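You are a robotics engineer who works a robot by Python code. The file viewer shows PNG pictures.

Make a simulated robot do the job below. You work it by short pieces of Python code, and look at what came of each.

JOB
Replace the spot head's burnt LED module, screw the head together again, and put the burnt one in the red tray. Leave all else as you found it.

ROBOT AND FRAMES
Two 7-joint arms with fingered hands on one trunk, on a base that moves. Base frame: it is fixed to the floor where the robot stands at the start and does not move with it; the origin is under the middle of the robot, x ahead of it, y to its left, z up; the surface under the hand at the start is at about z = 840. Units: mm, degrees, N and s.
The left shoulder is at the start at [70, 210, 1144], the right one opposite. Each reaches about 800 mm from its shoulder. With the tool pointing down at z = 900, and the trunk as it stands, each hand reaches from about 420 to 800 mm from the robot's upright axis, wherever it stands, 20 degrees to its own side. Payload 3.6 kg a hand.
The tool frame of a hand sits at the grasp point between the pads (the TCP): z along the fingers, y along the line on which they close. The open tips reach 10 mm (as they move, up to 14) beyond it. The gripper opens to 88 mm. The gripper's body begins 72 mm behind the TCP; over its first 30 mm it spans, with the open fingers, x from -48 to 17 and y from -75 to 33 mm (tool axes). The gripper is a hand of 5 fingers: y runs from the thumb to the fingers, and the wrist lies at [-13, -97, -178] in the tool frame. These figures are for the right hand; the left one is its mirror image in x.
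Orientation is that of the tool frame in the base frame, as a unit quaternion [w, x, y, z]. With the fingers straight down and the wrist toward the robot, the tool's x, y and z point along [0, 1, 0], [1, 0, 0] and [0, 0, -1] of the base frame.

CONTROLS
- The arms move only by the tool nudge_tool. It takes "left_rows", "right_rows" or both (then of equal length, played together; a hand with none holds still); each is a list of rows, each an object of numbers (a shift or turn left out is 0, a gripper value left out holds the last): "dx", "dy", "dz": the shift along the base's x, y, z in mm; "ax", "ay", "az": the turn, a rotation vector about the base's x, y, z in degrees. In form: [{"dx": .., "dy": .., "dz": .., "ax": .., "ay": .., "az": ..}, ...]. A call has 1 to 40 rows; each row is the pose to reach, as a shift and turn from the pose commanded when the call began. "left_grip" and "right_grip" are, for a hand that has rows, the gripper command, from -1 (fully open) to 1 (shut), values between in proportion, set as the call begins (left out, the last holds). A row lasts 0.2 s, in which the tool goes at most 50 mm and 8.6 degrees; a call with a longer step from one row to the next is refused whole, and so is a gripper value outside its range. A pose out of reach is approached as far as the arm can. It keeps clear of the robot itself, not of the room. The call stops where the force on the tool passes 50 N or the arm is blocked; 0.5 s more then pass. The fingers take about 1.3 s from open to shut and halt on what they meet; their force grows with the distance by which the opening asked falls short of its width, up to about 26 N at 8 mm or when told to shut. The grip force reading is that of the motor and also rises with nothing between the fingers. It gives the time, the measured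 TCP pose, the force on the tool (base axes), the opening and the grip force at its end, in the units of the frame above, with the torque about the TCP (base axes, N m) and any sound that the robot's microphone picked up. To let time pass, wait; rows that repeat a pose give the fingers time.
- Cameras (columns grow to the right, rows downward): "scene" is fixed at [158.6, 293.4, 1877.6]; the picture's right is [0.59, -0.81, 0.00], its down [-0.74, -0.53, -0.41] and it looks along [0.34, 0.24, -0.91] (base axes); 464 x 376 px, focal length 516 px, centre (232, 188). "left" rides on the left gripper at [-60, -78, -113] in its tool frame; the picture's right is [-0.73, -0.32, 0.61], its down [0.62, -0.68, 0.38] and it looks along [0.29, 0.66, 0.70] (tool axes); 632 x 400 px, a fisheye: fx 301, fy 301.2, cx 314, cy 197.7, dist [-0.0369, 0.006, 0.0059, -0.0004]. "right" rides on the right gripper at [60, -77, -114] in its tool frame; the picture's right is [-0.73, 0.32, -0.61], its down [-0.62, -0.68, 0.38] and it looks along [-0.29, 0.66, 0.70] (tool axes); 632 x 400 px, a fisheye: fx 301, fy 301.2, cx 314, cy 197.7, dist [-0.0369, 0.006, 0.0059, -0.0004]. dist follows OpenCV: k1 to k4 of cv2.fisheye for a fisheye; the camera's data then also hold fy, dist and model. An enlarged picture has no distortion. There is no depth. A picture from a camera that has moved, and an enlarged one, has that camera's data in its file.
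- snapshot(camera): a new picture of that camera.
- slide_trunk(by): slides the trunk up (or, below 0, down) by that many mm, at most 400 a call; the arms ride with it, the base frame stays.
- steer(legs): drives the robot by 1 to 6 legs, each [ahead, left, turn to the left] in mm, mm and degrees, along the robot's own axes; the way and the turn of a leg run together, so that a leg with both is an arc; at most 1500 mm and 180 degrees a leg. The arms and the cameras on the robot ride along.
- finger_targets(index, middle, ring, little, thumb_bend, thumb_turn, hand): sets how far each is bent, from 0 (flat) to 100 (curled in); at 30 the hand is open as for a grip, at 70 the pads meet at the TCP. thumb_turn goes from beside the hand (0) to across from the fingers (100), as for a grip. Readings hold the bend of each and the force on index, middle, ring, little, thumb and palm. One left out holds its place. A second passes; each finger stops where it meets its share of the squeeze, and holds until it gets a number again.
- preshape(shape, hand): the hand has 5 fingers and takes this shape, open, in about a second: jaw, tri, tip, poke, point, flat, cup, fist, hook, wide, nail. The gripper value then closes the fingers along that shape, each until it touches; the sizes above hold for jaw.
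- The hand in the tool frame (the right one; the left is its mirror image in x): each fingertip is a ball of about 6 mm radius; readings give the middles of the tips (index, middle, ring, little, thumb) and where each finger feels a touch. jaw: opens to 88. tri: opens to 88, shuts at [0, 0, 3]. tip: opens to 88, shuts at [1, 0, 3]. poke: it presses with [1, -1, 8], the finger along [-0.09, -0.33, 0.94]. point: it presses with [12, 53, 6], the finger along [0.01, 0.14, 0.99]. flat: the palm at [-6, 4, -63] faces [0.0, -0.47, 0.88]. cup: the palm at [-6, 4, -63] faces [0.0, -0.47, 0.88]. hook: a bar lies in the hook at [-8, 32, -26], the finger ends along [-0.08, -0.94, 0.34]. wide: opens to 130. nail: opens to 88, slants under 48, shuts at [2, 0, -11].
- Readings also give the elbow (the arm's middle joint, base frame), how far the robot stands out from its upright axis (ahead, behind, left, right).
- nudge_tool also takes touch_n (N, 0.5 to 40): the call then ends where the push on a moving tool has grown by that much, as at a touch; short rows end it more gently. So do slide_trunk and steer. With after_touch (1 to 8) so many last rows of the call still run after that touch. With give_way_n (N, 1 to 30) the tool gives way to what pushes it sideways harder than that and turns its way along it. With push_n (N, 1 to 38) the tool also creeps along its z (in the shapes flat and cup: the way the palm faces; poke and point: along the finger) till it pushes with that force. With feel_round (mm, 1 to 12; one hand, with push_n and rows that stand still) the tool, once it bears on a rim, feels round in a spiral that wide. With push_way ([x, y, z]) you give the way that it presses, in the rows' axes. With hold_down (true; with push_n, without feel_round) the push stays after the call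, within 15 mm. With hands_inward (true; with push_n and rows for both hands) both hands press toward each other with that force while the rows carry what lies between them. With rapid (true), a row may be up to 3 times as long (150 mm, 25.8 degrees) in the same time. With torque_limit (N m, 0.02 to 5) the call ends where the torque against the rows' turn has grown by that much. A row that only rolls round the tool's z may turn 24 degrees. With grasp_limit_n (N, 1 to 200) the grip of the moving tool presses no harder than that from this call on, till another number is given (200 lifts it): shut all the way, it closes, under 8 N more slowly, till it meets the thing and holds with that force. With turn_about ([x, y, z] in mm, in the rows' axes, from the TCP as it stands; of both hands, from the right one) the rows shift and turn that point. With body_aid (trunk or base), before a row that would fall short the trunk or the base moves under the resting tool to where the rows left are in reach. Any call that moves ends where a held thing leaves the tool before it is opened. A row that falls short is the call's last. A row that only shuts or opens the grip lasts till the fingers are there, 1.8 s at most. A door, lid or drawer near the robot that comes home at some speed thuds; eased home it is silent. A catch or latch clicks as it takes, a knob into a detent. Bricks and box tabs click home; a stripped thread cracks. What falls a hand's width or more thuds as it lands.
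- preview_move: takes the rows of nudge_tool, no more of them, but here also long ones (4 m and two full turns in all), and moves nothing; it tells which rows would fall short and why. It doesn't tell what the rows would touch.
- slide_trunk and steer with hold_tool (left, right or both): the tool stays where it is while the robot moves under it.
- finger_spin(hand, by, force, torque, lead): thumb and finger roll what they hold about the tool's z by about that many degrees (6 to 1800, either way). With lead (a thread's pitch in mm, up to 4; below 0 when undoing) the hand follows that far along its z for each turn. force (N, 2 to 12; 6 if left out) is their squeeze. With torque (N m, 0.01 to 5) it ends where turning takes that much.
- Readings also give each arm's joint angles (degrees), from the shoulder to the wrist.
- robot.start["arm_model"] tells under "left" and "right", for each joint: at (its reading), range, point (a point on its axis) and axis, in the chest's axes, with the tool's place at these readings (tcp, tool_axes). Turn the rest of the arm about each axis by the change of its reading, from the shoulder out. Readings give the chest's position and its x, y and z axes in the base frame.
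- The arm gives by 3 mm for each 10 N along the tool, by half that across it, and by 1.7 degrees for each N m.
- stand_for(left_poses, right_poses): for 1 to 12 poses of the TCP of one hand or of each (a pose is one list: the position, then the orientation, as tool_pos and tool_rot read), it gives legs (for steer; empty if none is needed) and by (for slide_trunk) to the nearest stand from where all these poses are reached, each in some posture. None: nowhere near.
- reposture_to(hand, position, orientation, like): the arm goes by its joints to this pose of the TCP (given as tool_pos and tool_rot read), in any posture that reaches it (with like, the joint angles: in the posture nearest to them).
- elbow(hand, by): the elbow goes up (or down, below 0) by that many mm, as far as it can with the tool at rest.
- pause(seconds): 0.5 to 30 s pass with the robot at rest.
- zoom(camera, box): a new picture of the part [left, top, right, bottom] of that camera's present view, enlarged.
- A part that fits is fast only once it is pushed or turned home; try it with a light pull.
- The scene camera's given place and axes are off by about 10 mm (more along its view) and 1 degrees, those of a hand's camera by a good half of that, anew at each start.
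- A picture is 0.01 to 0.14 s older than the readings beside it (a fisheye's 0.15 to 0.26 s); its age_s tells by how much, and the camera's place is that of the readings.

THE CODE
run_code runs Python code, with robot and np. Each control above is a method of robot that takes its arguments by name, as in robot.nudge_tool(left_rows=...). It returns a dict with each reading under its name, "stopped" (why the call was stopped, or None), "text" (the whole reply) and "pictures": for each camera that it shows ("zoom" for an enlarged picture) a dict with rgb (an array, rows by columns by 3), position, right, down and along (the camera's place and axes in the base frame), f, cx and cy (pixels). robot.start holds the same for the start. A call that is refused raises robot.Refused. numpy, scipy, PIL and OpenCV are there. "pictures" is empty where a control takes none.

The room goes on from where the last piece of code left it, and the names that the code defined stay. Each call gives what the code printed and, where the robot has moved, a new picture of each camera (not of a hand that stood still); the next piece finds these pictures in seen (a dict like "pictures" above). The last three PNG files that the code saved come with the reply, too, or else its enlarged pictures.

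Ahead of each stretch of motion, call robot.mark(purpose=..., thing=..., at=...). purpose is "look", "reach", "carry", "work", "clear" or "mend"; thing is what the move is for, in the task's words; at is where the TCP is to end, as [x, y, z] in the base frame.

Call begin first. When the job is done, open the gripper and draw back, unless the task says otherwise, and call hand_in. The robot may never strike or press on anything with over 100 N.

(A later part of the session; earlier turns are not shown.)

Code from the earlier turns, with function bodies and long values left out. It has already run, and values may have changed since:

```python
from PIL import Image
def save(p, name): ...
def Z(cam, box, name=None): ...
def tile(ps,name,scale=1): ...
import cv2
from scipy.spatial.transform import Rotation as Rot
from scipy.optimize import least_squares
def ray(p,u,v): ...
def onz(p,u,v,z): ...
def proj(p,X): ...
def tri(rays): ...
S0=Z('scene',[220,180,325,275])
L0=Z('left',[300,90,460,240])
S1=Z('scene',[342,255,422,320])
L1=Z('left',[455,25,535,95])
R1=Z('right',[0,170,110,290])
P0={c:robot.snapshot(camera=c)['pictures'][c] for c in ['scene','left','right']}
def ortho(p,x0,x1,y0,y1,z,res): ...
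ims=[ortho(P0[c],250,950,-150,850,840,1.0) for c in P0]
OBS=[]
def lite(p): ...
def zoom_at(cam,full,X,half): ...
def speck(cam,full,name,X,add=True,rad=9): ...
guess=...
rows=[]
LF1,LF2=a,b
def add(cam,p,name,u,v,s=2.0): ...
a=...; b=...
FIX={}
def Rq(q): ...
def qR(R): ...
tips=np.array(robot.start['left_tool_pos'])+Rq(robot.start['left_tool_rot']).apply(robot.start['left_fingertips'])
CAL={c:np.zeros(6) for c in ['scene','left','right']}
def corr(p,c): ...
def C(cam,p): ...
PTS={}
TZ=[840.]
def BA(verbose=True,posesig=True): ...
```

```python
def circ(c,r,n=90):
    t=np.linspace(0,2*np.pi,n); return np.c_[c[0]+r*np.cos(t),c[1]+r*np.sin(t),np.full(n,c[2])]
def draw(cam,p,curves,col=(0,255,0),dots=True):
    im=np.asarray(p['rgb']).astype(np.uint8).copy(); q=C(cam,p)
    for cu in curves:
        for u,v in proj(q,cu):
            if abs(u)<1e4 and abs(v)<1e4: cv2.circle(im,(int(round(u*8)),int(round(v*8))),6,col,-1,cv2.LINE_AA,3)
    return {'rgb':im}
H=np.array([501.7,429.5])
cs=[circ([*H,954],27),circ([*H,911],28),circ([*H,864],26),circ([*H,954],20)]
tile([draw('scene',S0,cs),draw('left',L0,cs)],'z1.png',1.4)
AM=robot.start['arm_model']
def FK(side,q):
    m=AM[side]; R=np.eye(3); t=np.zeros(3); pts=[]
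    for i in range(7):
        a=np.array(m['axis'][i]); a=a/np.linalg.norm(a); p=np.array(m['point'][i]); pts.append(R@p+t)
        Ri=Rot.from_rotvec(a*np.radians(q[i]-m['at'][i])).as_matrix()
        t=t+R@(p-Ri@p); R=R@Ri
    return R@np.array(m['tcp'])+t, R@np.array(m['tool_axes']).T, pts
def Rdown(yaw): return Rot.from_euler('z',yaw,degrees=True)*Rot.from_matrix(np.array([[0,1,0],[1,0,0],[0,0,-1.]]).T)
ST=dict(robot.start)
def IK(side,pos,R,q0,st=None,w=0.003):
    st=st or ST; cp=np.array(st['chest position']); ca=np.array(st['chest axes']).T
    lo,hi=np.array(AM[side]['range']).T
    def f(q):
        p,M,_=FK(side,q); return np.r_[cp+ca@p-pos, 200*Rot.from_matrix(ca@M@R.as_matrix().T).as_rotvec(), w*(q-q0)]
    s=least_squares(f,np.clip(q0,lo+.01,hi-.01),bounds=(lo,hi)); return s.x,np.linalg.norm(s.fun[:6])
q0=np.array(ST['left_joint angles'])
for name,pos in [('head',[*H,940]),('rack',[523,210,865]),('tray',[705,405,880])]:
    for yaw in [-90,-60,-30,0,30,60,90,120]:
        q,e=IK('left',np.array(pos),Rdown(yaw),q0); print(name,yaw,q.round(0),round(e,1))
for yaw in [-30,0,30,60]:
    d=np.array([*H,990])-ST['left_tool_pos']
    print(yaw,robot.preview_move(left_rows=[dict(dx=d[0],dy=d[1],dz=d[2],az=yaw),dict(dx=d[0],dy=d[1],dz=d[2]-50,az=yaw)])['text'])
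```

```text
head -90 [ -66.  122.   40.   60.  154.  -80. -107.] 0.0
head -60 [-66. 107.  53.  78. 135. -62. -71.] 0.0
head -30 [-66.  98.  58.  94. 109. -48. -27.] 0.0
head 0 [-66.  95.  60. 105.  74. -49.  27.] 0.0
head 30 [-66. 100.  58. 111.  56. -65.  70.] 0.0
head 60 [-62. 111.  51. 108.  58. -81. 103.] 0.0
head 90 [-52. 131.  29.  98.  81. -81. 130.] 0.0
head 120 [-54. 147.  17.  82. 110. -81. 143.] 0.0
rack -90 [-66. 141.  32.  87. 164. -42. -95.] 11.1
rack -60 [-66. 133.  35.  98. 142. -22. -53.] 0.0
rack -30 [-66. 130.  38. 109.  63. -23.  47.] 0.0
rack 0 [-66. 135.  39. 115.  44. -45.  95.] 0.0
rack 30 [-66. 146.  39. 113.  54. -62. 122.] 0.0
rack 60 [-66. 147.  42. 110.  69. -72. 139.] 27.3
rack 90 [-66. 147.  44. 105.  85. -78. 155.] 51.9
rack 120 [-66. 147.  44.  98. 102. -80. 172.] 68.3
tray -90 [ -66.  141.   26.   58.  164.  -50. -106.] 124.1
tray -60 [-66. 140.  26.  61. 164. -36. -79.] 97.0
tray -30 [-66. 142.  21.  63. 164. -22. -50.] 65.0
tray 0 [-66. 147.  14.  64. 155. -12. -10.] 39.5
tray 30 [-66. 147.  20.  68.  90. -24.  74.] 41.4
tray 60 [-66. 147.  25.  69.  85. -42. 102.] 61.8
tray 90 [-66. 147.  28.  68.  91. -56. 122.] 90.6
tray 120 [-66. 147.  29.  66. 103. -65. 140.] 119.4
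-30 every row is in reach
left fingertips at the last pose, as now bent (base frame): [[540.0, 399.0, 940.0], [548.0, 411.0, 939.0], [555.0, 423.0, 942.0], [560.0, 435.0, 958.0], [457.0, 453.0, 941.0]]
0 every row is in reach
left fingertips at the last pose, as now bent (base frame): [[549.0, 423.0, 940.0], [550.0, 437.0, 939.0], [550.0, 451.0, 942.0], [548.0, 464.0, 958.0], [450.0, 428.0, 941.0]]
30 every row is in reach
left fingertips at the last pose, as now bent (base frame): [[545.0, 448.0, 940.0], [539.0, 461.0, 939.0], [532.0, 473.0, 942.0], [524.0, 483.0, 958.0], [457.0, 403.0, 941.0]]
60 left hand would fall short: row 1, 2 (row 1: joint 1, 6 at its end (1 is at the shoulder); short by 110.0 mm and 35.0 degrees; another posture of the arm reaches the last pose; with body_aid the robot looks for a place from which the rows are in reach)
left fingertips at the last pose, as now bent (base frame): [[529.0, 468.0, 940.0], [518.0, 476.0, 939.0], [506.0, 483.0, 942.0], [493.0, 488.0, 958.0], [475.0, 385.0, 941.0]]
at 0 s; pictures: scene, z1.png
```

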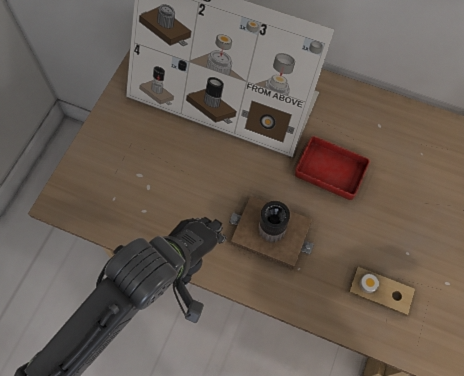

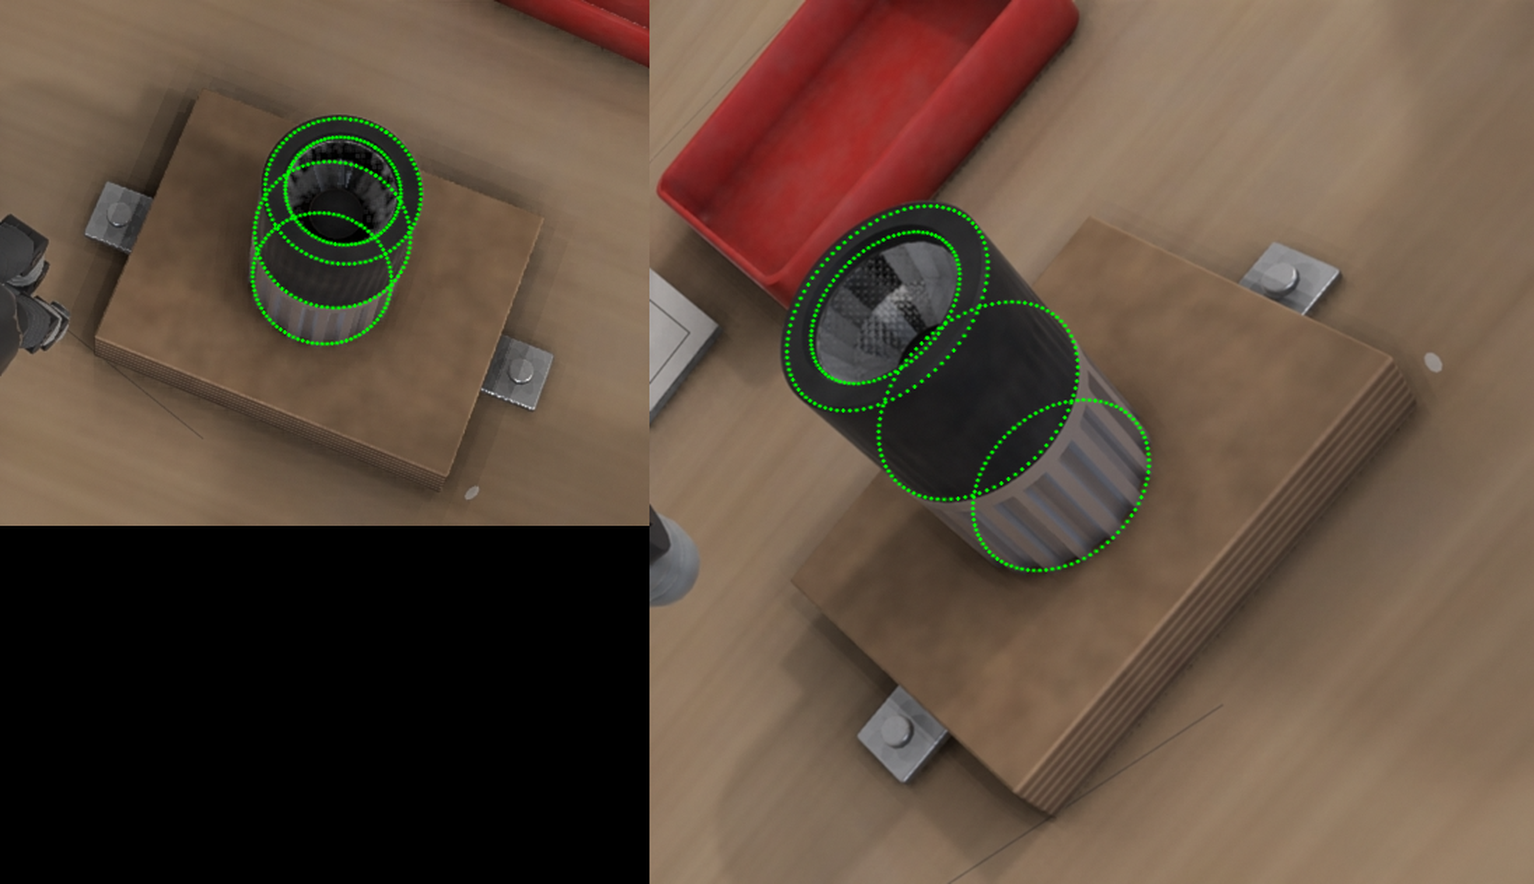

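```python
def IKm(side,pos,R,q0,st=None):
    st=st or ST; cp=np.array(st['chest position']); ca=np.array(st['chest axes']).T
    lo,hi=np.array(AM[side]['range']).T; mid=(lo+hi)/2; hw=(hi-lo)/2
    def f(q):
        p,M,_=FK(side,q); return np.r_[cp+ca@p-pos, 200*Rot.from_matrix(ca@M@R.as_matrix().T).as_rotvec(), 0.5*((q-mid)/hw)**3]
    s=least_squares(f,np.clip(q0,lo+.01,hi-.01),bounds=(lo,hi)); q=s.x
    return q,np.linalg.norm(s.fun[:6]),np.min(np.minimum(q-lo,hi-q)),cp+ca@FK(side,q)[2][3]
rng=np.random.default_rng(0)
lo,hi=np.array(AM['left']['range']).T
for name,pos,yaws in [('head',[*H,940],[-60,-30,0,30,60,90]),('rack',[523,210,865],[-60,-30,0,30]),('tray',[690,400,880],[0,30])]:
    for yaw in yaws:
        sol=[]
        for k in range(10):
            q,e,m,el=IKm('left',np.array(pos),Rdown(yaw),rng.uniform(lo,hi))
            if e<1 and not any(np.abs(q-s[0]).max()<10 for s in sol): sol.append((q,m,el))
        for q,m,el in sorted(sol,key=lambda s:-s[1])[:3]: print(name,yaw,q.round(0),round(m),el.round(0))
poses=[[*H,940,*qR(Rdown(y))] for y in (-30,0,30,60)]+[[523,210,865,*qR(Rdown(0))],[705,405,880,*qR(Rdown(20))]]
print(robot.stand_for(left_poses=[[float(v) for v in p] for p in poses])['text'])
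```

```text
head -60 [-44. 121.  11.  78. -14.  53.  91.] 22 [ 203.  471. 1241.]
head -60 [ 92.  76. -97.  78. -55.  67. 113.] 14 [ 173.  501. 1144.]
head -60 [ 84.  76. -87.  78. 122. -69. -65.] 12 [ 173.  501. 1135.]
head -30 [-36. 105.  19.  94. 122. -39. -33.] 30 [ 144.  504. 1202.]
head -30 [ 65.  83. -67.  94. 101. -54. -25.] 27 [ 133.  512. 1127.]
head -30 [ 75.  83. -78.  94. -77.  53. 155.] 17 [ 133.  512. 1133.]
head 0 [-25. 108.   8. 105.  82. -34.  32.] 39 [ 137.  502. 1220.]
head 0 [ 63.  85. -66. 105.  72. -53.  25.] 28 [ 122.  514. 1131.]
head 0 [123.  -2. 131. 105. 107.  52.  69.] 16 [ 336.  221. 1297.]
head 30 [-31. 117.  10. 111.  62. -47.  83.] 30 [ 167.  482. 1251.]
head 30 [ -30.  119.    8.  111. -117.   46.  -96.] 28 [ 170.  478. 1260.]
head 30 [123. -11. 133. 111. 116.  34.  93.] 12 [ 334.  173. 1296.]
head 60 [-39. 129.  14. 108.  70. -61. 113.] 18 [ 217.  444. 1281.]
head 60 [122. -17. 135. 108.  84.  17. 154.] 6 [ 333.  139. 1286.]
head 60 [ 120.   68. -131.  108. -121.   80.  -77.] 1 [ 195.  488. 1194.]
head 90 [-46. 140.  16.  98.  90. -71. 131.] 7 [ 263.  401. 1290.]
head 90 [ 113.  -23.  126.   97. -142.  -33.   50.] 0 [ 343.  113. 1244.]
rack -60 [ 68.  59. -79.  98.  95. -50. -28.] 31 [ 242.  458. 1081.]
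rack -60 [ 77.  59. -91.  98. -81.  45. 151.] 21 [ 247.  459. 1102.]
rack -60 [-66. 133.  35.  98. 142. -22. -53.] 0 [ 281.  423. 1213.]
rack -30 [ 68.  61. -81. 109.  62. -49.  24.] 32 [ 232.  465. 1083.]
rack -30 [  84.   61. -101.  109. -116.   41. -151.] 21 [ 242.  465. 1120.]
rack -30 [ -60.  135.   29.  109. -123.   17. -122.] 6 [ 280.  416. 1235.]
rack 0 [  87.   56. -105.  115. -137.   60. -105.] 21 [ 262.  450. 1126.]
rack 0 [  82.   57. -100.  115.   43.  -62.   73.] 19 [ 258.  452. 1113.]
rack 0 [ -63.  138.   34.  115. -137.   42.  -81.] 3 [ 294.  403. 1231.]
rack 30 [ 107.   40. -131.  113. -129.   69.  -64.] 12 [ 314.  390. 1198.]
rack 30 [ 104.   42. -127.  113.   50.  -72.  114.] 9 [ 311.  397. 1186.]
rack 30 [ -65.  147.   38.  113. -125.   61.  -57.] 0 [ 321.  363. 1234.]
tray 0 [ 74.  44. -75.  49.  76. -49.   5.] 32 [ 302.  404. 1086.]
tray 0 [ 90.  -1. 113.  49. 108.  51. 118.] 22 [ 376.  231. 1134.]
tray 30 [  87.   42. -104.   54. -114.   51. -124.] 30 [ 316.  393. 1124.]
tray 30 [ 80.  42. -89.  54.  58. -56.  53.] 25 [ 313.  395. 1103.]
tray 30 [ 67.  -7.  60.  54. -49. -60. -10.] 16 [ 358.  198. 1039.]
legs: [[75.0, 75.0, 0.0]]
by: 0.0
at 0 s; pictures: scene
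```

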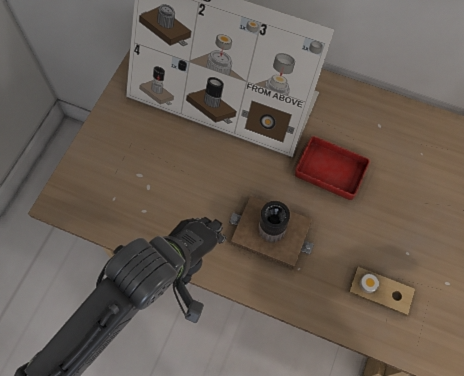

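```python
qn=np.array([63,85,-66,105,72,-53,25.])
for tgt,yaw in [([*H,1010],0),([*H,1010],-15)]:
    q,e,m,el=IKm('left',np.array(tgt),Rdown(yaw),qn); print(q.round(0),e,m,el)
    for t in np.linspace(0,1,11):
        qq=q0+(q-q0)*t; p,M,pts=FK('left',qq); print(round(t,1),(p+ST['chest position']).round(0),M[:,2].round(2),(pts[3]+ST['chest position']).round(0))
```

```text
[ 86.  85. -78. 105.  78. -63.  22.] 0.0011114769588585064 17.6544102107526 [ 124.18  514.08 1146.49]
0.0 [ 323.  465. 1064.] [ 0.  0. -1.] [ -32.  499. 1104.]
0.1 [ 354.  444. 1044.] [ 0.03 -0.11 -0.99] [  -4.  503. 1078.]
0.2 [ 385.  419. 1031.] [ 0.03 -0.18 -0.98] [  27.  505. 1063.]
0.3 [ 415.  393. 1024.] [ 0.03 -0.22 -0.98] [  59.  507. 1058.]
0.4 [ 440.  370. 1020.] [ 0.02 -0.22 -0.97] [  88.  507. 1062.]
0.5 [ 461.  355. 1019.] [ 0.01 -0.2  -0.98] [ 111.  508. 1073.]
0.6 [ 477.  350. 1018.] [ 0.   -0.17 -0.99] [ 127.  508. 1089.]
0.7 [ 490.  356. 1018.] [-0.   -0.12 -0.99] [ 136.  509. 1107.]
0.8 [ 498.  373. 1017.] [ 0.   -0.07 -1.  ] [ 138.  511. 1124.]
0.9 [ 503.  399. 1015.] [ 0.   -0.03 -1.  ] [ 133.  512. 1138.]
1.0 [ 502.  430. 1012.] [ 0.  0. -1.] [ 124.  514. 1148.]
[ 84.  85. -76. 100.  91. -61.   0.] 0.0009496828273250872 19.71729881874969 [ 125.67  513.81 1145.45]
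0.0 [ 323.  465. 1064.] [ 0.  0. -1.] [ -32.  499. 1104.]
0.1 [ 353.  444. 1044.] [ 0.03 -0.1  -0.99] [  -4.  503. 1079.]
0.2 [ 384.  419. 1031.] [ 0.03 -0.18 -0.98] [  27.  505. 1063.]
0.3 [ 413.  393. 1024.] [ 0.03 -0.22 -0.98] [  58.  506. 1058.]
0.4 [ 438.  371. 1021.] [ 0.02 -0.23 -0.97] [  86.  507. 1062.]
0.5 [ 459.  356. 1019.] [ 0.01 -0.21 -0.98] [ 109.  508. 1072.]
0.6 [ 475.  351. 1018.] [ 0.   -0.17 -0.99] [ 126.  508. 1088.]
0.7 [ 488.  356. 1018.] [-0.   -0.12 -0.99] [ 136.  509. 1105.]
0.8 [ 497.  373. 1017.] [-0.   -0.07 -1.  ] [ 138.  510. 1122.]
0.9 [ 502.  398. 1015.] [ 0.   -0.03 -1.  ] [ 134.  512. 1136.]
1.0 [ 502.  430. 1012.] [ 0.  0. -1.] [ 126.  514. 1147.]
at 0 s; pictures: none, as the robot has not moved
```

```python
def keep(r):
    global ST
    ST={**ST,**{k:v for k,v in r.items() if k!='pictures'}}; return r
def show(r,side='left'):
    keep(r)
    print('t',r.get('time'),'stopped',r['stopped'],'pos',r[f'{side}_tool_pos'],'rot',r[f'{side}_tool_rot'],'F',r[f'{side}_ft_force'],'M',r[f'{side}_moment'],'w',r[f'{side}_width'],'g',r[f'{side}_gripper_force'],'ff',r[f'{side}_finger forces'],'q',r[f'{side}_joint angles'])
    extra=[l for l in r['text'].split('\n') if not(l.startswith('left_') or l.startswith('right_') or l.split(':')[0] in('time','trunk travel left (down, up)','robot x, y, heading','stands out','chest position','chest axes'))]
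    if extra: print('  >>',' | '.join(extra))
    return r
YAW=-10
robot.mark(purpose='reach',thing="spot head's black bezel",at=[501.7,429.5,938])
r=robot.reposture_to(hand='left',position=[501.7,429.5,1005],orientation=[float(v) for v in qR(Rdown(YAW))],like=[70,85,-68,102,84,-60,8]); show(r)
r=robot.preshape(shape='tip',hand='left'); keep(r); print(r['text'])
```

```text
t 4.5 stopped None pos [502.2, 429.2, 1004.5] rot [0.0, 0.767, 0.642, -0.001] F [-0.7, -0.3, -0.6] M [0.03, -0.01, 0.0] w 87.6 g 0.1 ff [0.0, 0.0, 0.0, 0.0, 0.0, 0.0] q [69.4, 85.4, -60.7, 102.8, 85.7, -62.0, 7.6]
time: 5.5
left_tool_pos: [502.1, 429.2, 1004.5]
left_tool_rot: [0.0, 0.767, 0.642, -0.001]
left_ft_force: [0.5, -0.4, -0.1]
left_moment: [-0.03, 0.0, 0.0]
left_width: 86.1
left_gripper_force: 0.0
left_shape: tip
left_bend: [31.0, 90.0, 93.0, 92.0, 33.0, 97.0]
left_finger forces: [0.1, 0.1, 0.0, 0.0, 0.1, 0.0]
left_fingertips: [[0.0, 48.1, 1.3], [8.8, -2.7, -35.8], [21.1, -6.5, -44.1], [29.4, -7.6, -46.4], [0.8, -50.1, 1.3]]
left_joint angles: [69.4, 85.4, -60.7, 102.9, 85.7, -62.0, 7.6]
left_elbow: [123.7, 514.6, 1141.6]
right_tool_pos: [583.1, 7.5, 1041.4]
right_tool_rot: [0.0, 0.707, 0.707, -0.001]
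right_ft_force: [-0.6, 0.3, 0.1]
right_moment: [0.0, -0.02, -0.02]
right_width: 87.6
right_gripper_force: 0.0
right_shape: jaw
right_bend: [30.0, 30.0, 30.0, 30.0, 30.0, 97.0]
right_finger forces: [0.0, 0.0, 0.0, 0.0, 0.1, 0.0]
right_fingertips: [[4.7, 48.8, 1.3], [-9.1, 50.5, 2.8], [-22.8, 50.6, -0.4], [-36.3, 48.5, -16.3], [-0.1, -49.6, 0.5]]
right_joint angles: [101.8, 17.3, -91.7, 89.1, -114.2, 80.8, -105.9]
right_elbow: [366.0, -275.6, 1204.9]
trunk travel left (down, up): [-680.0, 260.0]
robot x, y, heading: [3.7, 1.1, -0.0]
stands out: [647.0, 267.0, 576.0, 332.0]
chest position: [3.0, 1.6, 1144.7]
chest axes: [[1.0, 0.0, -0.0027], [0.0, 1.0, -0.0016], [0.0027, 0.0016, 1.0]]
at 5 s; pictures: scene, left
```

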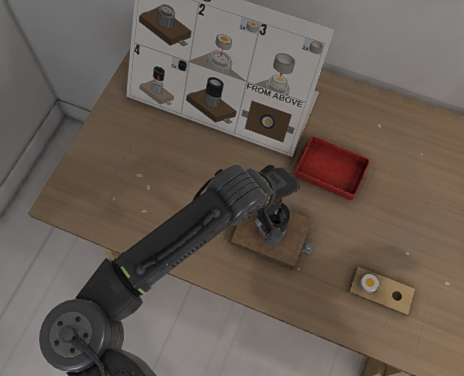

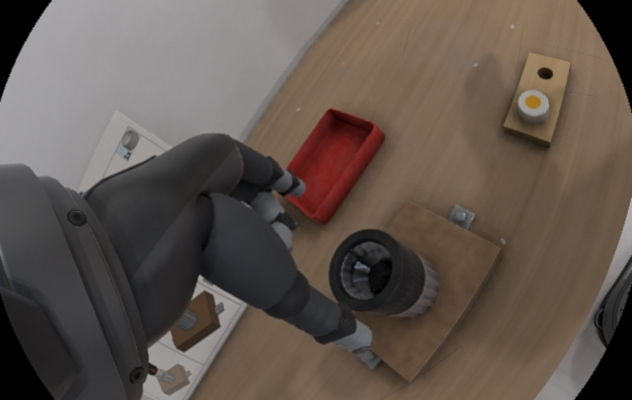

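```python
def specks(cam,names,out='z1.png'):
    full=robot.snapshot(camera=cam)['pictures'][cam]; vis=[]
    for n in names:
        o,d=ray(full,*proj(C(cam,full),PTS[n])[0]); X=o+d*(PTS[n][2]-o[2])/d[2]
        v=speck(cam,full,n,X)
        if v is not None: vis.append(v)
    if vis: Image.fromarray(np.hstack(vis)).save(out)
    return full
F1=specks('left','ABCDEJ')
L2=Z('left',[320,190,510,390],'z2.png'); L3=Z('left',[490,45,590,150],'z3.png')
for n in ['bc0','bc1','bc2','bc3','boltR']: print(n,proj(C('left',L2),PTS[n]))
for n in ['new','hole','rc0','rc1','rc2','rc3']: print(n,proj(C('left',L3),PTS[n]))
print(proj(C('left',L2),[*H,954]))
```

```text
bc0 [[ 35.46 284.8 ]]
bc1 [[198.88  24.08]]
bc2 [[467.99 148.5 ]]
bc3 [[245.08 505.74]]
boltR [[341.38  62.3 ]]
new [[188.01 394.66]]
hole [[275.33 282.38]]
rc0 [[ 52.06 484.26]]
rc1 [[216.83 222.05]]
rc2 [[439.1  201.56]]
rc3 [[244.65 511.97]]
[[104.96 178.76]]
at 5 s; pictures: z1.png, z2.png, z3.png
```

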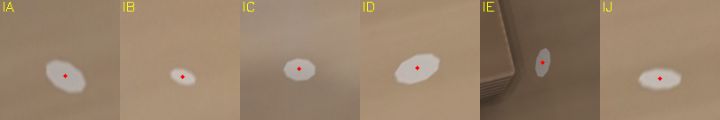

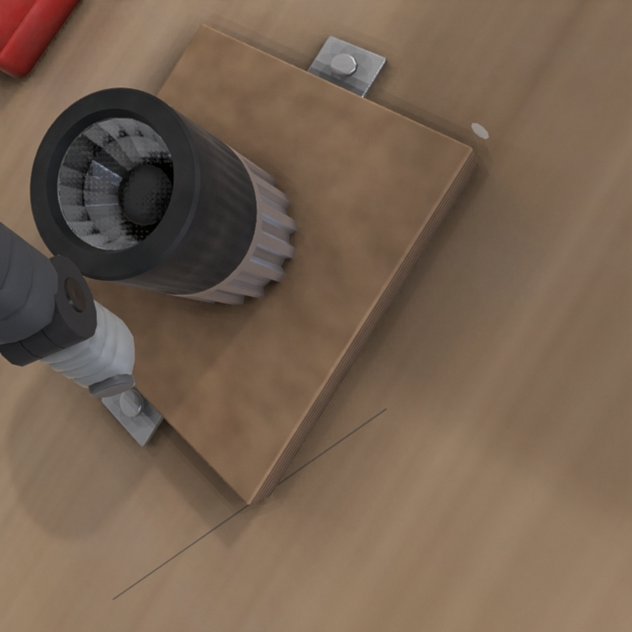

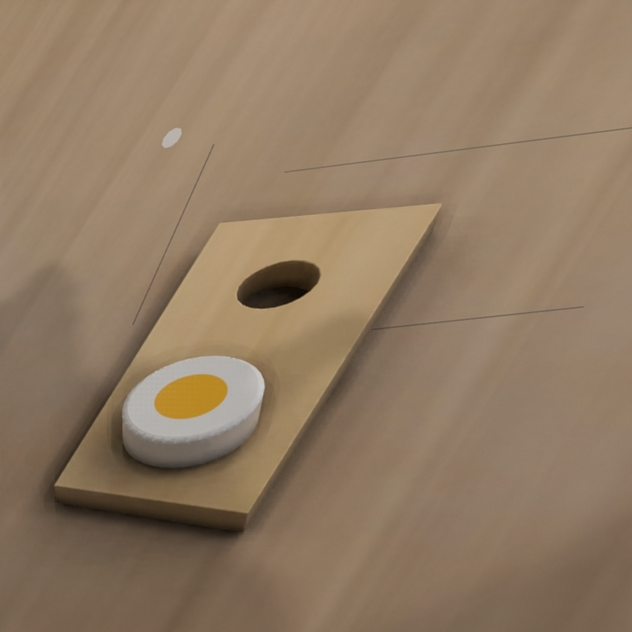

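```python
for n,uv in dict(bc1=(204,24),bc2=(472,149),bc3=(250,505),boltR=(344,64),boltL=(131,403)).items(): add('left',L2,n,*uv,2)
for n,uv in dict(new=(191,396.5),hole=(279,284),rc0=(55,486),rc1=(220,224),rc2=(442,203.5),rc3=(247,514)).items(): add('left',L3,n,*uv,2)
import inspect
def BA(verbose=True):
    names=sorted({o[2] for o in OBS if o[2] not in FIX})
    names=[n for n in names if len(n)==1 or sum(o[2]==n for o in OBS)>1]
    x0=[*CAL['scene'],*CAL['left'],*CAL['right'],TZ[0]]
    for n in names:
        if n not in PTS:
            rs=[ray(C(o[0],o[1]),o[3],o[4]) for o in OBS if o[2]==n]
            PTS[n]=tri(rs)[0] if len(rs)>1 else rs[0][0]+rs[0][1]*(840-rs[0][0][2])/rs[0][1][2]
        x0+=list(PTS[n])
    obs=[o for o in OBS if o[2] in names or o[2] in FIX]
    keys=sorted({tuple(np.round(o[1]['position'],0)) for o in obs if o[0]!='scene'}); nP=19+3*len(names)
    x0+= [0]*(6*len(keys))
    def f(x):
        cal=dict(scene=x[:6],left=x[6:12],right=x[12:18]); P=dict(zip(names,x[19:nP].reshape(-1,3))); P.update(FIX)
        dv=dict(zip(keys,x[nP:].reshape(-1,6)))
        r=[]
        for c,p,n,u,v,s in obs:
            q=corr(p,cal[c]+(dv[tuple(np.round(p['position'],0))] if c!='scene' and n not in FIX else 0))
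            r+=list((proj(q,P[n])[0]-[u,v])/s)
        r+=list(cal['scene']/[6,6,15,.6,.6,.6])+list(cal['left']/[3.5,3.5,8,.4,.4,.4])+list(cal['right']/[3.5,3.5,8,.4,.4,.4])+[(x[18]-840)/4]
        r+=[(P[n][2]-x[18])/0.1 for n in names if len(n)==1]
        r+=list((x[nP:].reshape(-1,6)/[.3,.3,.3,.06,.06,.06]).ravel())
        return np.array(r)
    s=least_squares(f,x0,x_scale='jac'); x=s.x
    CAL.update(scene=x[:6],left=x[6:12],right=x[12:18]); TZ[0]=x[18]; PTS.update(zip(names,x[19:nP].reshape(-1,3)))
    sd=np.sqrt(np.diag(np.linalg.inv(s.jac.T@s.jac)))
    if verbose:
        print(CAL,TZ,'rms',np.sqrt(np.mean(s.fun**2)),'sd left',sd[6:12])
        for i,n in enumerate(names): print(n,PTS[n],sd[19+3*i:22+3*i])
        print(x[nP:].reshape(-1,6))
        print([(o[0],o[2],np.round(s.fun[2*i:2*i+2],1)) for i,o in enumerate(obs) if np.abs(s.fun[2*i:2*i+2]).max()>2])
BA()
from scipy.ndimage import map_coordinates
def edges(cam,p,c,r,w=6,n=72,sign=0,arc=None,ch=None):
    q=C(cam,p); t=np.linspace(0,2*np.pi,n,endpoint=False) if arc is None else np.radians(np.linspace(*arc,n))
    P=lambda rr,tt: proj(q,np.c_[c[0]+rr*np.cos(tt),c[1]+rr*np.sin(tt),np.full(len(tt),c[2])])
    uv=P(r,t); tg=P(r,t+.01)-uv; nr=np.c_[tg[:,1],-tg[:,0]]; nr/=np.linalg.norm(nr,axis=1)[:,None]
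    nr*=np.sign(np.sum(nr*(P(r+.5,t)-uv),axis=1))[:,None]
    im=np.asarray(p['rgb']).astype(float); g=cv2.GaussianBlur(im.mean(2) if ch is None else im@np.array(ch,float),(0,0),1.0)
    s=np.arange(-w,w+.01,.25); out=[]
    for a,b in zip(uv,nr):
        pts=a+s[:,None]*b
        if pts.min()<1 or pts[:,0].max()>g.shape[1]-2 or pts[:,1].max()>g.shape[0]-2: continue
        pr=map_coordinates(g,[pts[:,1],pts[:,0]],order=1); d=np.gradient(pr); d=np.abs(d) if sign==0 else sign*d
        i=np.argmax(d)
        if 0<i<len(s)-1 and d[i]>0.25: out.append(pts[i]+0.5)
    return np.array(out)
def fitcirc(views,c,r,fixz=False,fixr=False,iters=3,w=8,**kw):
    x=np.array([*c,r],float); x00=x.copy()
    for it in range(iters):
        E=[(cam,p,edges(cam,p,x[:3],x[3],w=w if it==0 else max(3,w/2),**kw)) for cam,p in views]
        RR=[(C(cam,p)['position'],np.array([ray(C(cam,p),u,v)[1] for u,v in e])) for cam,p,e in E]
        def f(x):
            res=[]
            for o,D in RR:
                X=o+D*((x[2]-o[2])/D[:,2])[:,None]; res+=list(np.hypot(X[:,0]-x[0],X[:,1]-x[1])-x[3])
            return np.r_[res,(x[2]-x00[2])*(100 if fixz else 1e-3),(x[3]-x00[3])*(100 if fixr else 1e-3)]
        s=least_squares(f,x,loss='cauchy',f_scale=0.2); x=s.x
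    return x,np.median(np.abs(s.fun))
print(tri([ray(C('scene',S0),244,135),ray(C('left',L0),167,218),ray(C('left',L2),115,184)]))
x,e=fitcirc([('left',L0),('left',L2),('scene',S0)],[*H,953],19,w=12,sign=-1); print(x,e)
cs=[circ(x[:3],x[3]),circ([x[0],x[1],x[2]],28)]
tile([draw('scene',S0,cs),draw('left',L0,cs),draw('left',L2,cs)],'z1.png',1)
```

```text
{'scene': array([ 0.66,  0.07, -3.86, -0.42,  0.38, -0.12]), 'left': array([-0.14,  0.85, -9.  ,  0.01, -0.05,  0.31]), 'right': array([-3.68,  3.05, 12.41, -0.27, -0.63,  0.26])} [np.float64(841.0261828592512)] rms 0.33727786075551086 sd left [0.7  0.62 3.01 0.13 0.11 0.14]
A [868.77 372.96 841.01] [3.48 1.28 2.45]
B [860.57 257.93 841.03] [3.33 1.3  2.45]
C [632.36 173.25 841.02] [2.54 1.06 2.45]
D [623.7   77.   841.03] [2.49 1.26 2.45]
E [470.99 338.88 841.03] [2.3  0.97 2.45]
F [441.49 742.59 841.03] [2.92 1.96 2.45]
G [430.47 708.07 841.03] [2.87 1.91 2.45]
H [381.24 679.4  841.03] [2.69 1.81 2.45]
I [365.24 750.67 841.03] [2.82 2.08 2.45]
J [873.05 145.68 841.03] [3.33 1.51 2.45]
bc0 [537.56 508.53 864.13] [4.22 2.11 5.75]
bc1 [569.67 373.61 863.31] [3.79 1.15 5.  ]
bc2 [463.73 348.76 863.28] [2.51 1.17 4.05]
bc3 [431.18 483.56 863.29] [2.49 1.63 3.74]
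boltL [481.96 508.82 846.1 ] [2.74 1.5  3.33]
boltR [519.09 348.82 848.31] [2.76 1.07 3.44]
hole [535.9  150.17 853.16] [2.34 1.1  2.5 ]
new [522.07 208.54 869.41] [2.33 1.01 2.46]
rc0 [542.17 243.77 852.39] [2.41 1.01 2.56]
rc1 [570.02 127.41 852.1 ] [2.41 1.16 2.52]
rc2 [516.51 114.37 852.12] [2.29 1.16 2.5 ]
rc3 [488.83 230.42 851.66] [2.34 1.13 2.73]
[[ 0.21  0.11  0.07 -0.01  0.04  0.04]
 [-0.24 -0.11 -0.08  0.01 -0.05 -0.04]
 [-0.03  0.02  0.02 -0.01 -0.01  0.01]]
[]
(array([499.2 , 428.48, 955.07]), [1.4111269386464498, 0.5707371073446643, 1.9271308073502627])
[501.26 429.17 950.45  19.62] 0.2726149660276249
at 5 s; pictures: z1.png
```

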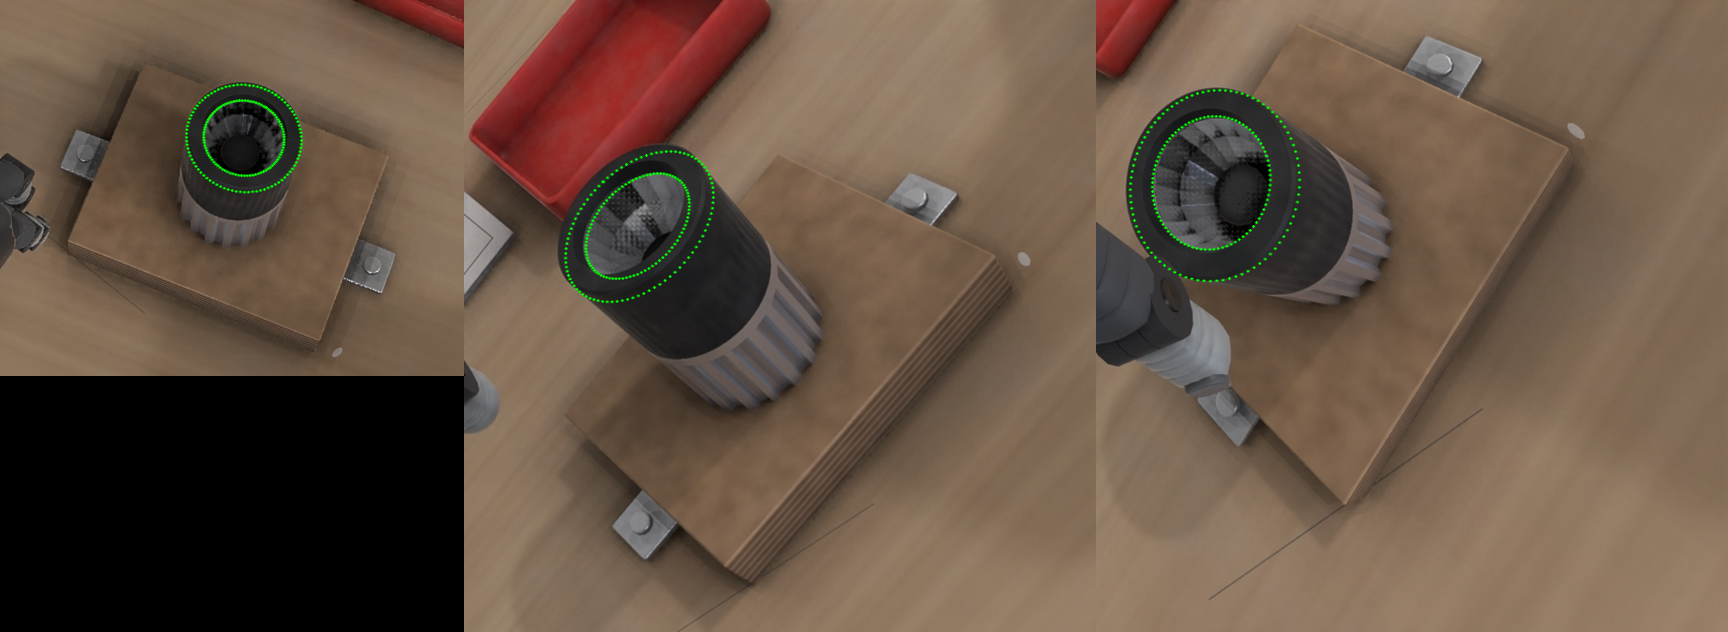

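```python
H=np.array([500.6,428.8])
def pose(side='left'): return np.array(ST[f'{side}_tool_pos'],float),Rq(ST[f'{side}_tool_rot'])
def gw(w): return float(np.clip(1-2*w/88,-1,1))
def path_rows(way,R1=None,side='left',v=30,w=7,rnd=25,rspan=(0,1),n=None):
    p0,R0=pose(side); P=[p0]+[np.array(x,float) for x in way]
    # polyline with rounded corners
    pts=[P[0]]
    for i in range(1,len(P)-1):
        a,b,c=P[i-1],P[i],P[i+1]; d=min(rnd,np.linalg.norm(b-a)*.45,np.linalg.norm(c-b)*.45)
        s=b-(b-a)/np.linalg.norm(b-a)*d; e=b+(c-b)/np.linalg.norm(c-b)*d
        for t in np.linspace(0,1,12): pts.append((1-t)**2*s+2*t*(1-t)*b+t*t*e)
    pts.append(P[-1]); pts=np.array(pts); L=np.r_[0,np.cumsum(np.linalg.norm(np.diff(pts,axis=0),axis=1))]
    rv=np.degrees((R1*R0.inv()).as_rotvec()) if R1 is not None else np.zeros(3)
    if n is None: n=int(max(2,np.ceil(1.5*L[-1]/v),np.ceil(1.5*np.linalg.norm(rv)/w/(rspan[1]-rspan[0]))))
    rows=[]
    for k in range(1,n+1):
        t=k/n; s=3*t*t-2*t**3
        x=np.array([np.interp(s*L[-1],L,pts[:,j]) for j in range(3)])-p0 if L[-1]>0 else np.zeros(3)
        u=np.clip((s-rspan[0])/(rspan[1]-rspan[0]),0,1); a=rv*u
        rows.append(dict(dx=float(x[0]),dy=float(x[1]),dz=float(x[2]),ax=float(a[0]),ay=float(a[1]),az=float(a[2])))
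    return rows
def go(way,R1=None,side='left',grip=None,v=30,w=7,rnd=25,rspan=(0,1),n=None,hold=0,**kw):
    rows=path_rows(way,R1,side,v,w,rnd,rspan,n); rows+= [rows[-1]]*hold
    a={f'{side}_rows':rows}
    if grip is not None: a[f'{side}_grip']=grip
    return show(robot.nudge_tool(**a,**kw),side)
r=go([[*H,965],[*H,941]],Rdown(YAW),grip=gw(74),v=16,hold=1)
print(r['left_fingertips'])
L4=Z('left',[250,160,420,350],'z1.png')
cs=[circ([*H,953],26.5),circ([*H,910],28)]
tile([draw('left',L4,cs)],'z1.png',1.3)
```

```text
t 7.2 stopped None pos [500.5, 428.5, 940.9] rot [0.001, 0.765, 0.645, -0.002] F [0.9, 0.0, 0.3] M [0.03, -0.01, -0.04] w 73.8 g 0.1 ff [0.0, 0.0, 0.0, 0.1, 0.1, 0.1] q [62.3, 86.1, -64.9, 103.6, 82.0, -51.2, 9.5]
  >> left joints allow a turn about the tool's z of: [60.0, -50.0]
[[0.8, 42.5, 3.1], [7.0, -3.5, -40.6], [20.8, -6.1, -46.0], [30.7, -5.6, -51.9], [0.0, -44.9, 2.7]]
at 7 s; pictures: scene, left, z1.png
```

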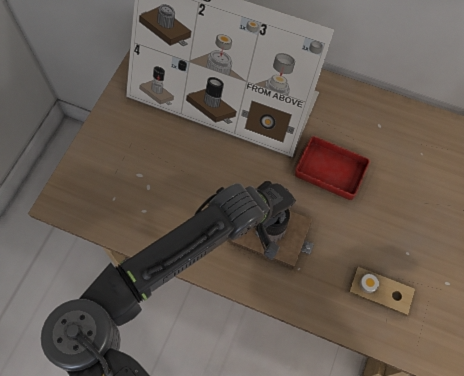

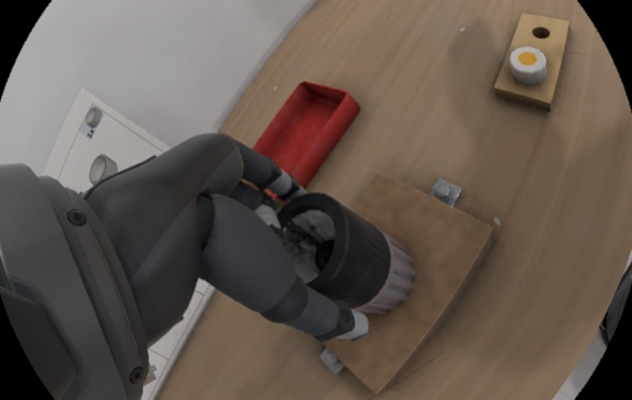

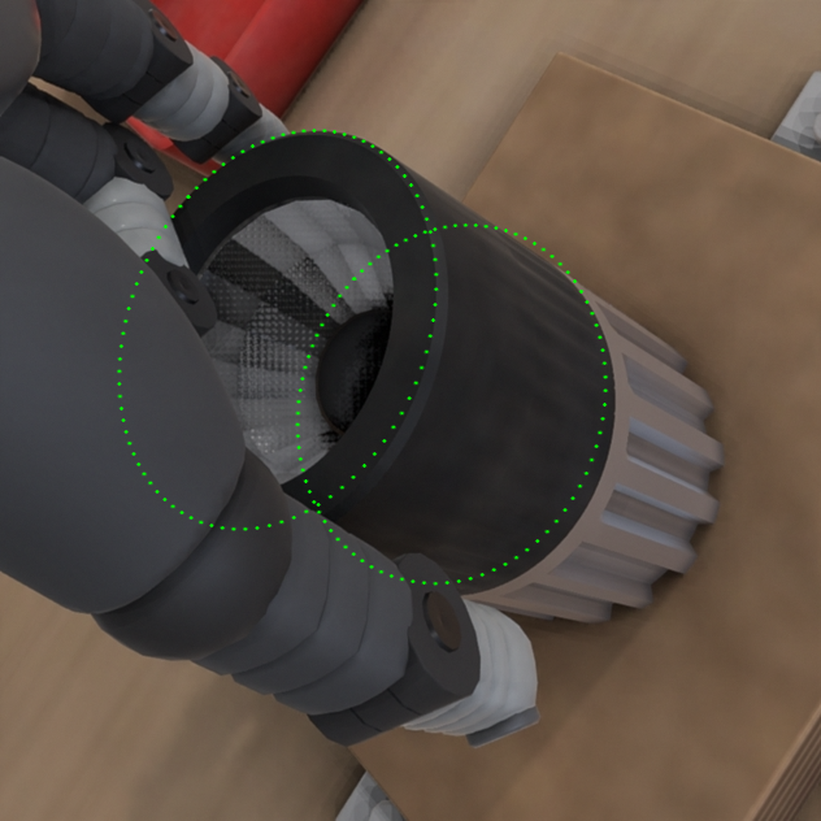

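```python
robot.mark(purpose='work',thing="spot head's black bezel (unscrew)",at=[500.6,428.8,943])
r=robot.finger_spin(hand='left',by=-360,force=10,torque=1.0,lead=-1.5); show(r); print(r['left_fingertips'])
L5=Z('left',[250,160,420,350])
tile([draw('left',L5,cs)],'z1.png',1.3)
```

```text
t 75.2 stopped None pos [501.6, 432.2, 945.9] rot [0.001, 0.769, 0.64, 0.0] F [0.1, 0.0, 0.3] M [-0.04, 0.02, -0.04] w 67.5 g 0.1 ff [0.0, 0.0, 0.0, 0.0, 0.1, 0.0] q [47.1, 85.2, -48.0, 102.9, 82.2, -52.9, 7.3]
  >> fingers rolled: -360.0 | strokes: 7
[[0.4, 38.6, 4.1], [7.0, -3.5, -40.6], [21.1, -5.7, -47.0], [31.3, -6.8, -53.0], [-1.3, -40.0, 2.7]]
at 75 s; pictures: scene, left, z1.png
```

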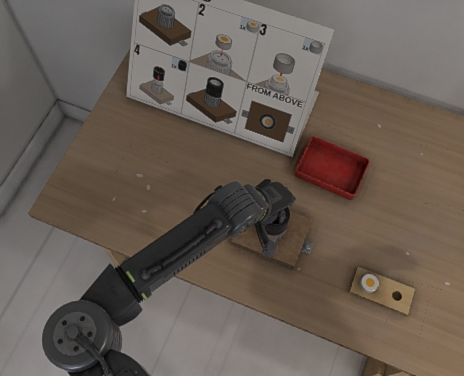

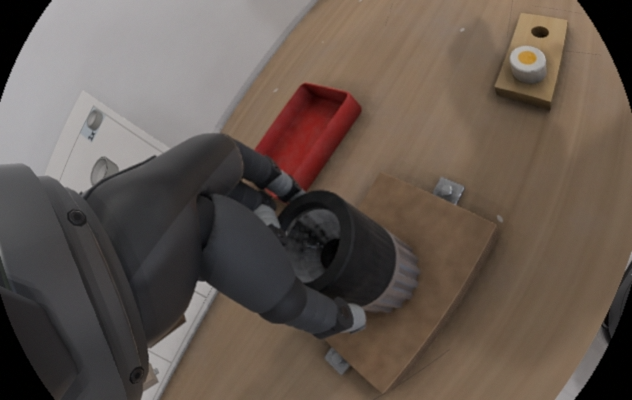

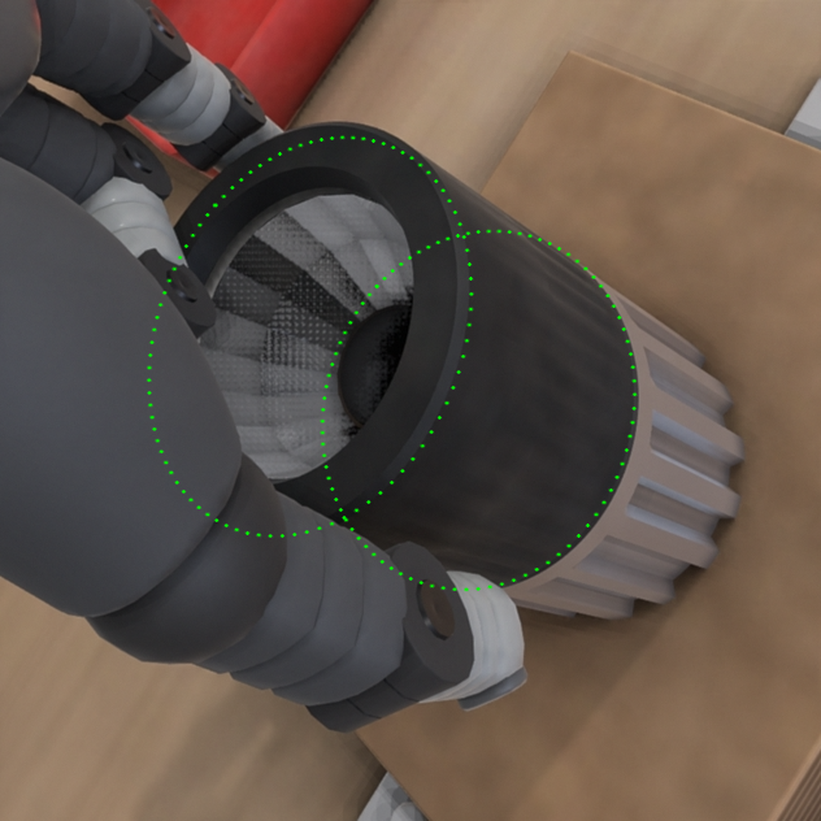

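```python
for nm,p,z in [('L4',L4,952.5),('L5',L5,954.5)]:
    x,e=fitcirc([('left',p)],[*H,z],27,fixr=True,w=10,arc=(-60,30),sign=1); print(nm,'far rim',x,e)
    o=C('left',p)['position']
    E=edges('left',p,[*H,z],27,w=12,arc=(-30,30),sign=1,n=20)
    zs=[]
    for u,v in E:
        o,d=ray(C('left',p),u,v); 
        f=lambda zz: np.hypot(*((o+d*(zz-o[2])/d[2])[:2]-H))-27
        zs.append(least_squares(f,[z]).x[0])
    print(np.round(zs,1))
    E=edges('left',p,[*H,910],28,w=14,arc=(170,250),sign=1,n=20)
    zs=[]
    for u,v in E:
        o,d=ray(C('left',p),u,v); 
        f=lambda zz: np.hypot(*((o+d*(zz-o[2])/d[2])[:2]-H))-28
        zs.append(least_squares(f,[910]).x[0])
    print('low',np.round(zs,1))
a=Z('left',[345,240,425,320]); b=Z('scene',[240,185,310,255]); tile([a,b],'z1.png')
```

```text
L4 far rim [489.4  426.35 962.54  27.  ] 0.05266233402902287
[951.6 951.7 951.8 952.2 951.9 952.3 952.2 952.5 952.4 952.5 952.5 952.6 952.5 950.9 953.  949.8 952.2 953.5 949.7]
low [902.6 903.2 903.6 904.  904.4 904.7 904.9 905.1 905.2 905.6 905.8 906.1 906.4 906.4 906.8 906.9 907.4 907.8 908.1 908.8]
L5 far rim [494.93 427.17 961.39  27.  ] 0.06078925522914602
[956.3 956.1 956.3 956.3 956.3 956.3 956.4 956.3 956.3 956.3 956.3 956.4 956.3 956.3 955.5 953.3 951.4 952.6 953.4 954.2]
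low [907.8 907.8 907.9 907.9 907.9 908.1 908.  908.3 908.2 908.3 908.3 908.2 908.4 908.2 908.5 908.6 908.8 908.7 908.7 909. ]
at 75 s; pictures: z1.png
```

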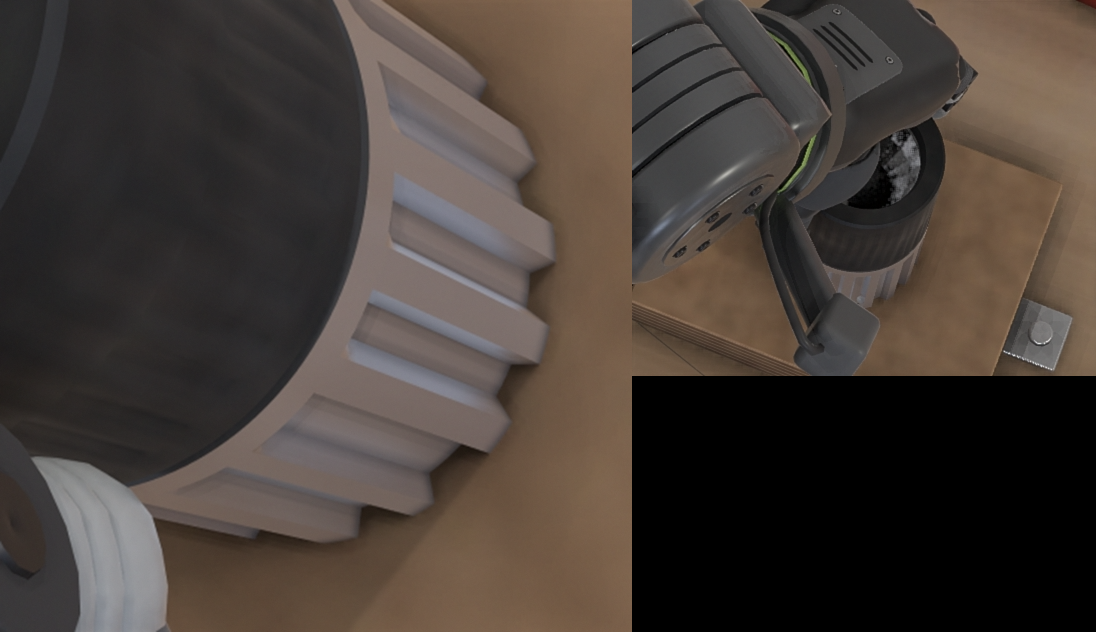

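```python
F2=specks('left','ABCDE')
L6=Z('left',[330,160,510,400],'z2.png')
for n in ['bc0','bc1','bc2','bc3','boltR','boltL']: print(n,proj(C('left',L6),PTS[n]), proj(C('left',L4),PTS[n]), proj(C('left',L5),PTS[n]))
tile([L4,L5],'z3.png',1)
```

```text
bc0 [[ -2.54 286.98]] [[165.59 441.59]] [[180.93 449.75]]
bc1 [[156.68  33.4 ]] [[428.44  33.08]] [[439.25  38.33]]
bc2 [[413.38 137.44]] [[838.13 207.56]] [[855.75 207.14]]
bc3 [[185.14 508.52]] [[458.25 802.83]] [[485.43 809.21]]
boltR [[290.12  64.46]] [[643.46  85.99]] [[655.75  88.72]]
boltL [[ 80.06 402.75]] [[295.54 629.85]] [[314.95 637.59]]
at 75 s; pictures: z1.png, z2.png, z3.png
```

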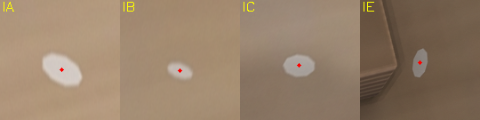

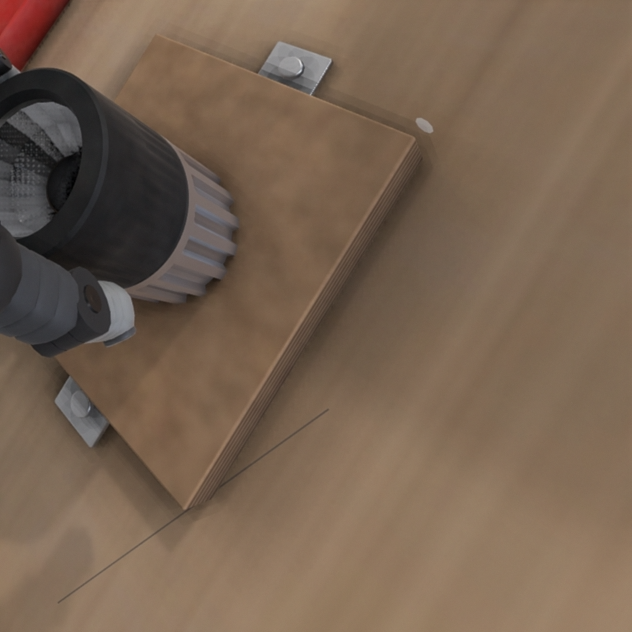

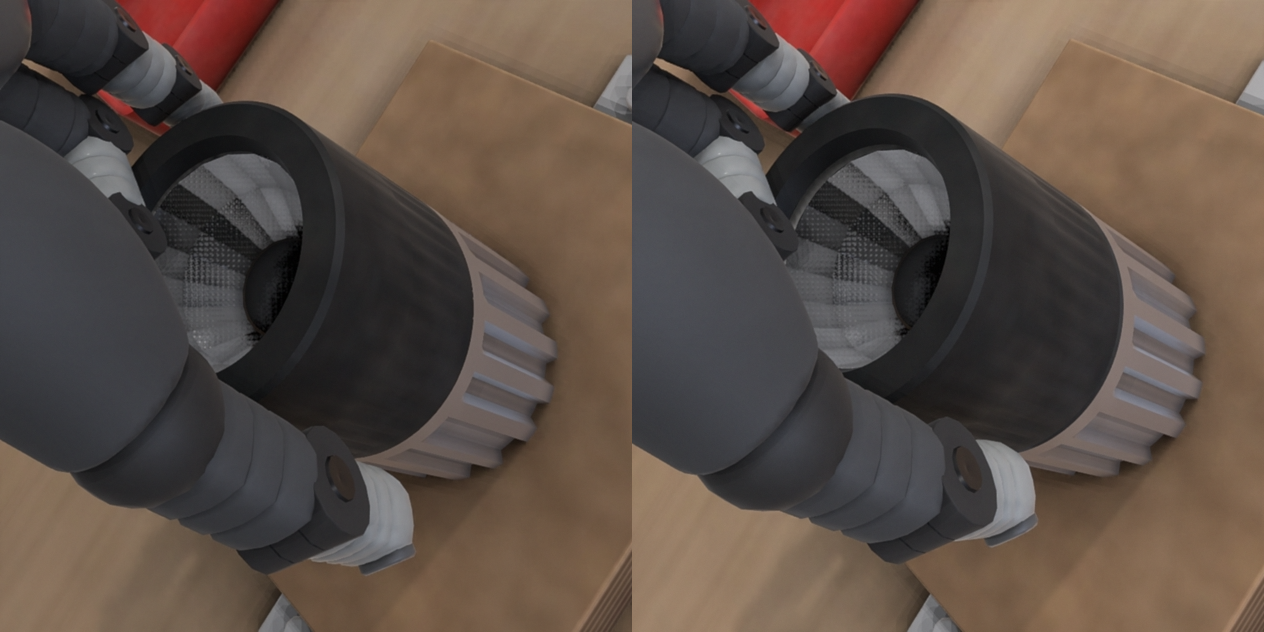

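```python
for n,uv in dict(bc1=(156,35.5),bc2=(415,138),bc3=(187,509),boltR=(291,66),boltL=(80,404)).items(): add('left',L6,n,*uv,2)
r=go([[500.7,429.2,943]],Rdown(YAW),n=2)
r=robot.finger_spin(hand='left',by=-720,force=8,lead=-1.5); show(r); print(r['left_fingertips'])
L5=Z('left',[250,160,420,350])
tile([draw('left',L5,cs)],'z1.png',1.3)
```

```text
t 76.1 stopped None pos [500.7, 428.5, 941.5] rot [0.002, 0.765, 0.643, -0.001] F [0.3, -0.5, -0.5] M [0.01, 0.0, 0.02] w 67.5 g 0.0 ff [0.1, 0.1, 0.0, 0.0, 0.0, 0.0] q [46.7, 85.3, -48.2, 103.7, 81.1, -52.6, 9.0]
  >> left joints allow a turn about the tool's z of: [60.0, -50.0]
t 144.6 stopped None pos [502.3, 429.8, 945.3] rot [0.007, 0.574, 0.819, 0.005] F [-0.3, -0.3, -0.3] M [0.0, 0.0, -0.02] w 67.9 g 0.1 ff [0.0, 0.1, 0.1, 0.1, 0.0, 0.1] q [39.3, 81.5, -38.5, 111.4, 55.4, -67.8, 51.7]
  >> fingers rolled: -390.0 | strokes: 7
[[0.4, 38.6, 4.1], [7.0, -3.5, -40.6], [20.4, -6.1, -45.7], [30.7, -7.2, -51.7], [0.5, -39.7, 2.7]]
at 145 s; pictures: scene, left, z1.png
```

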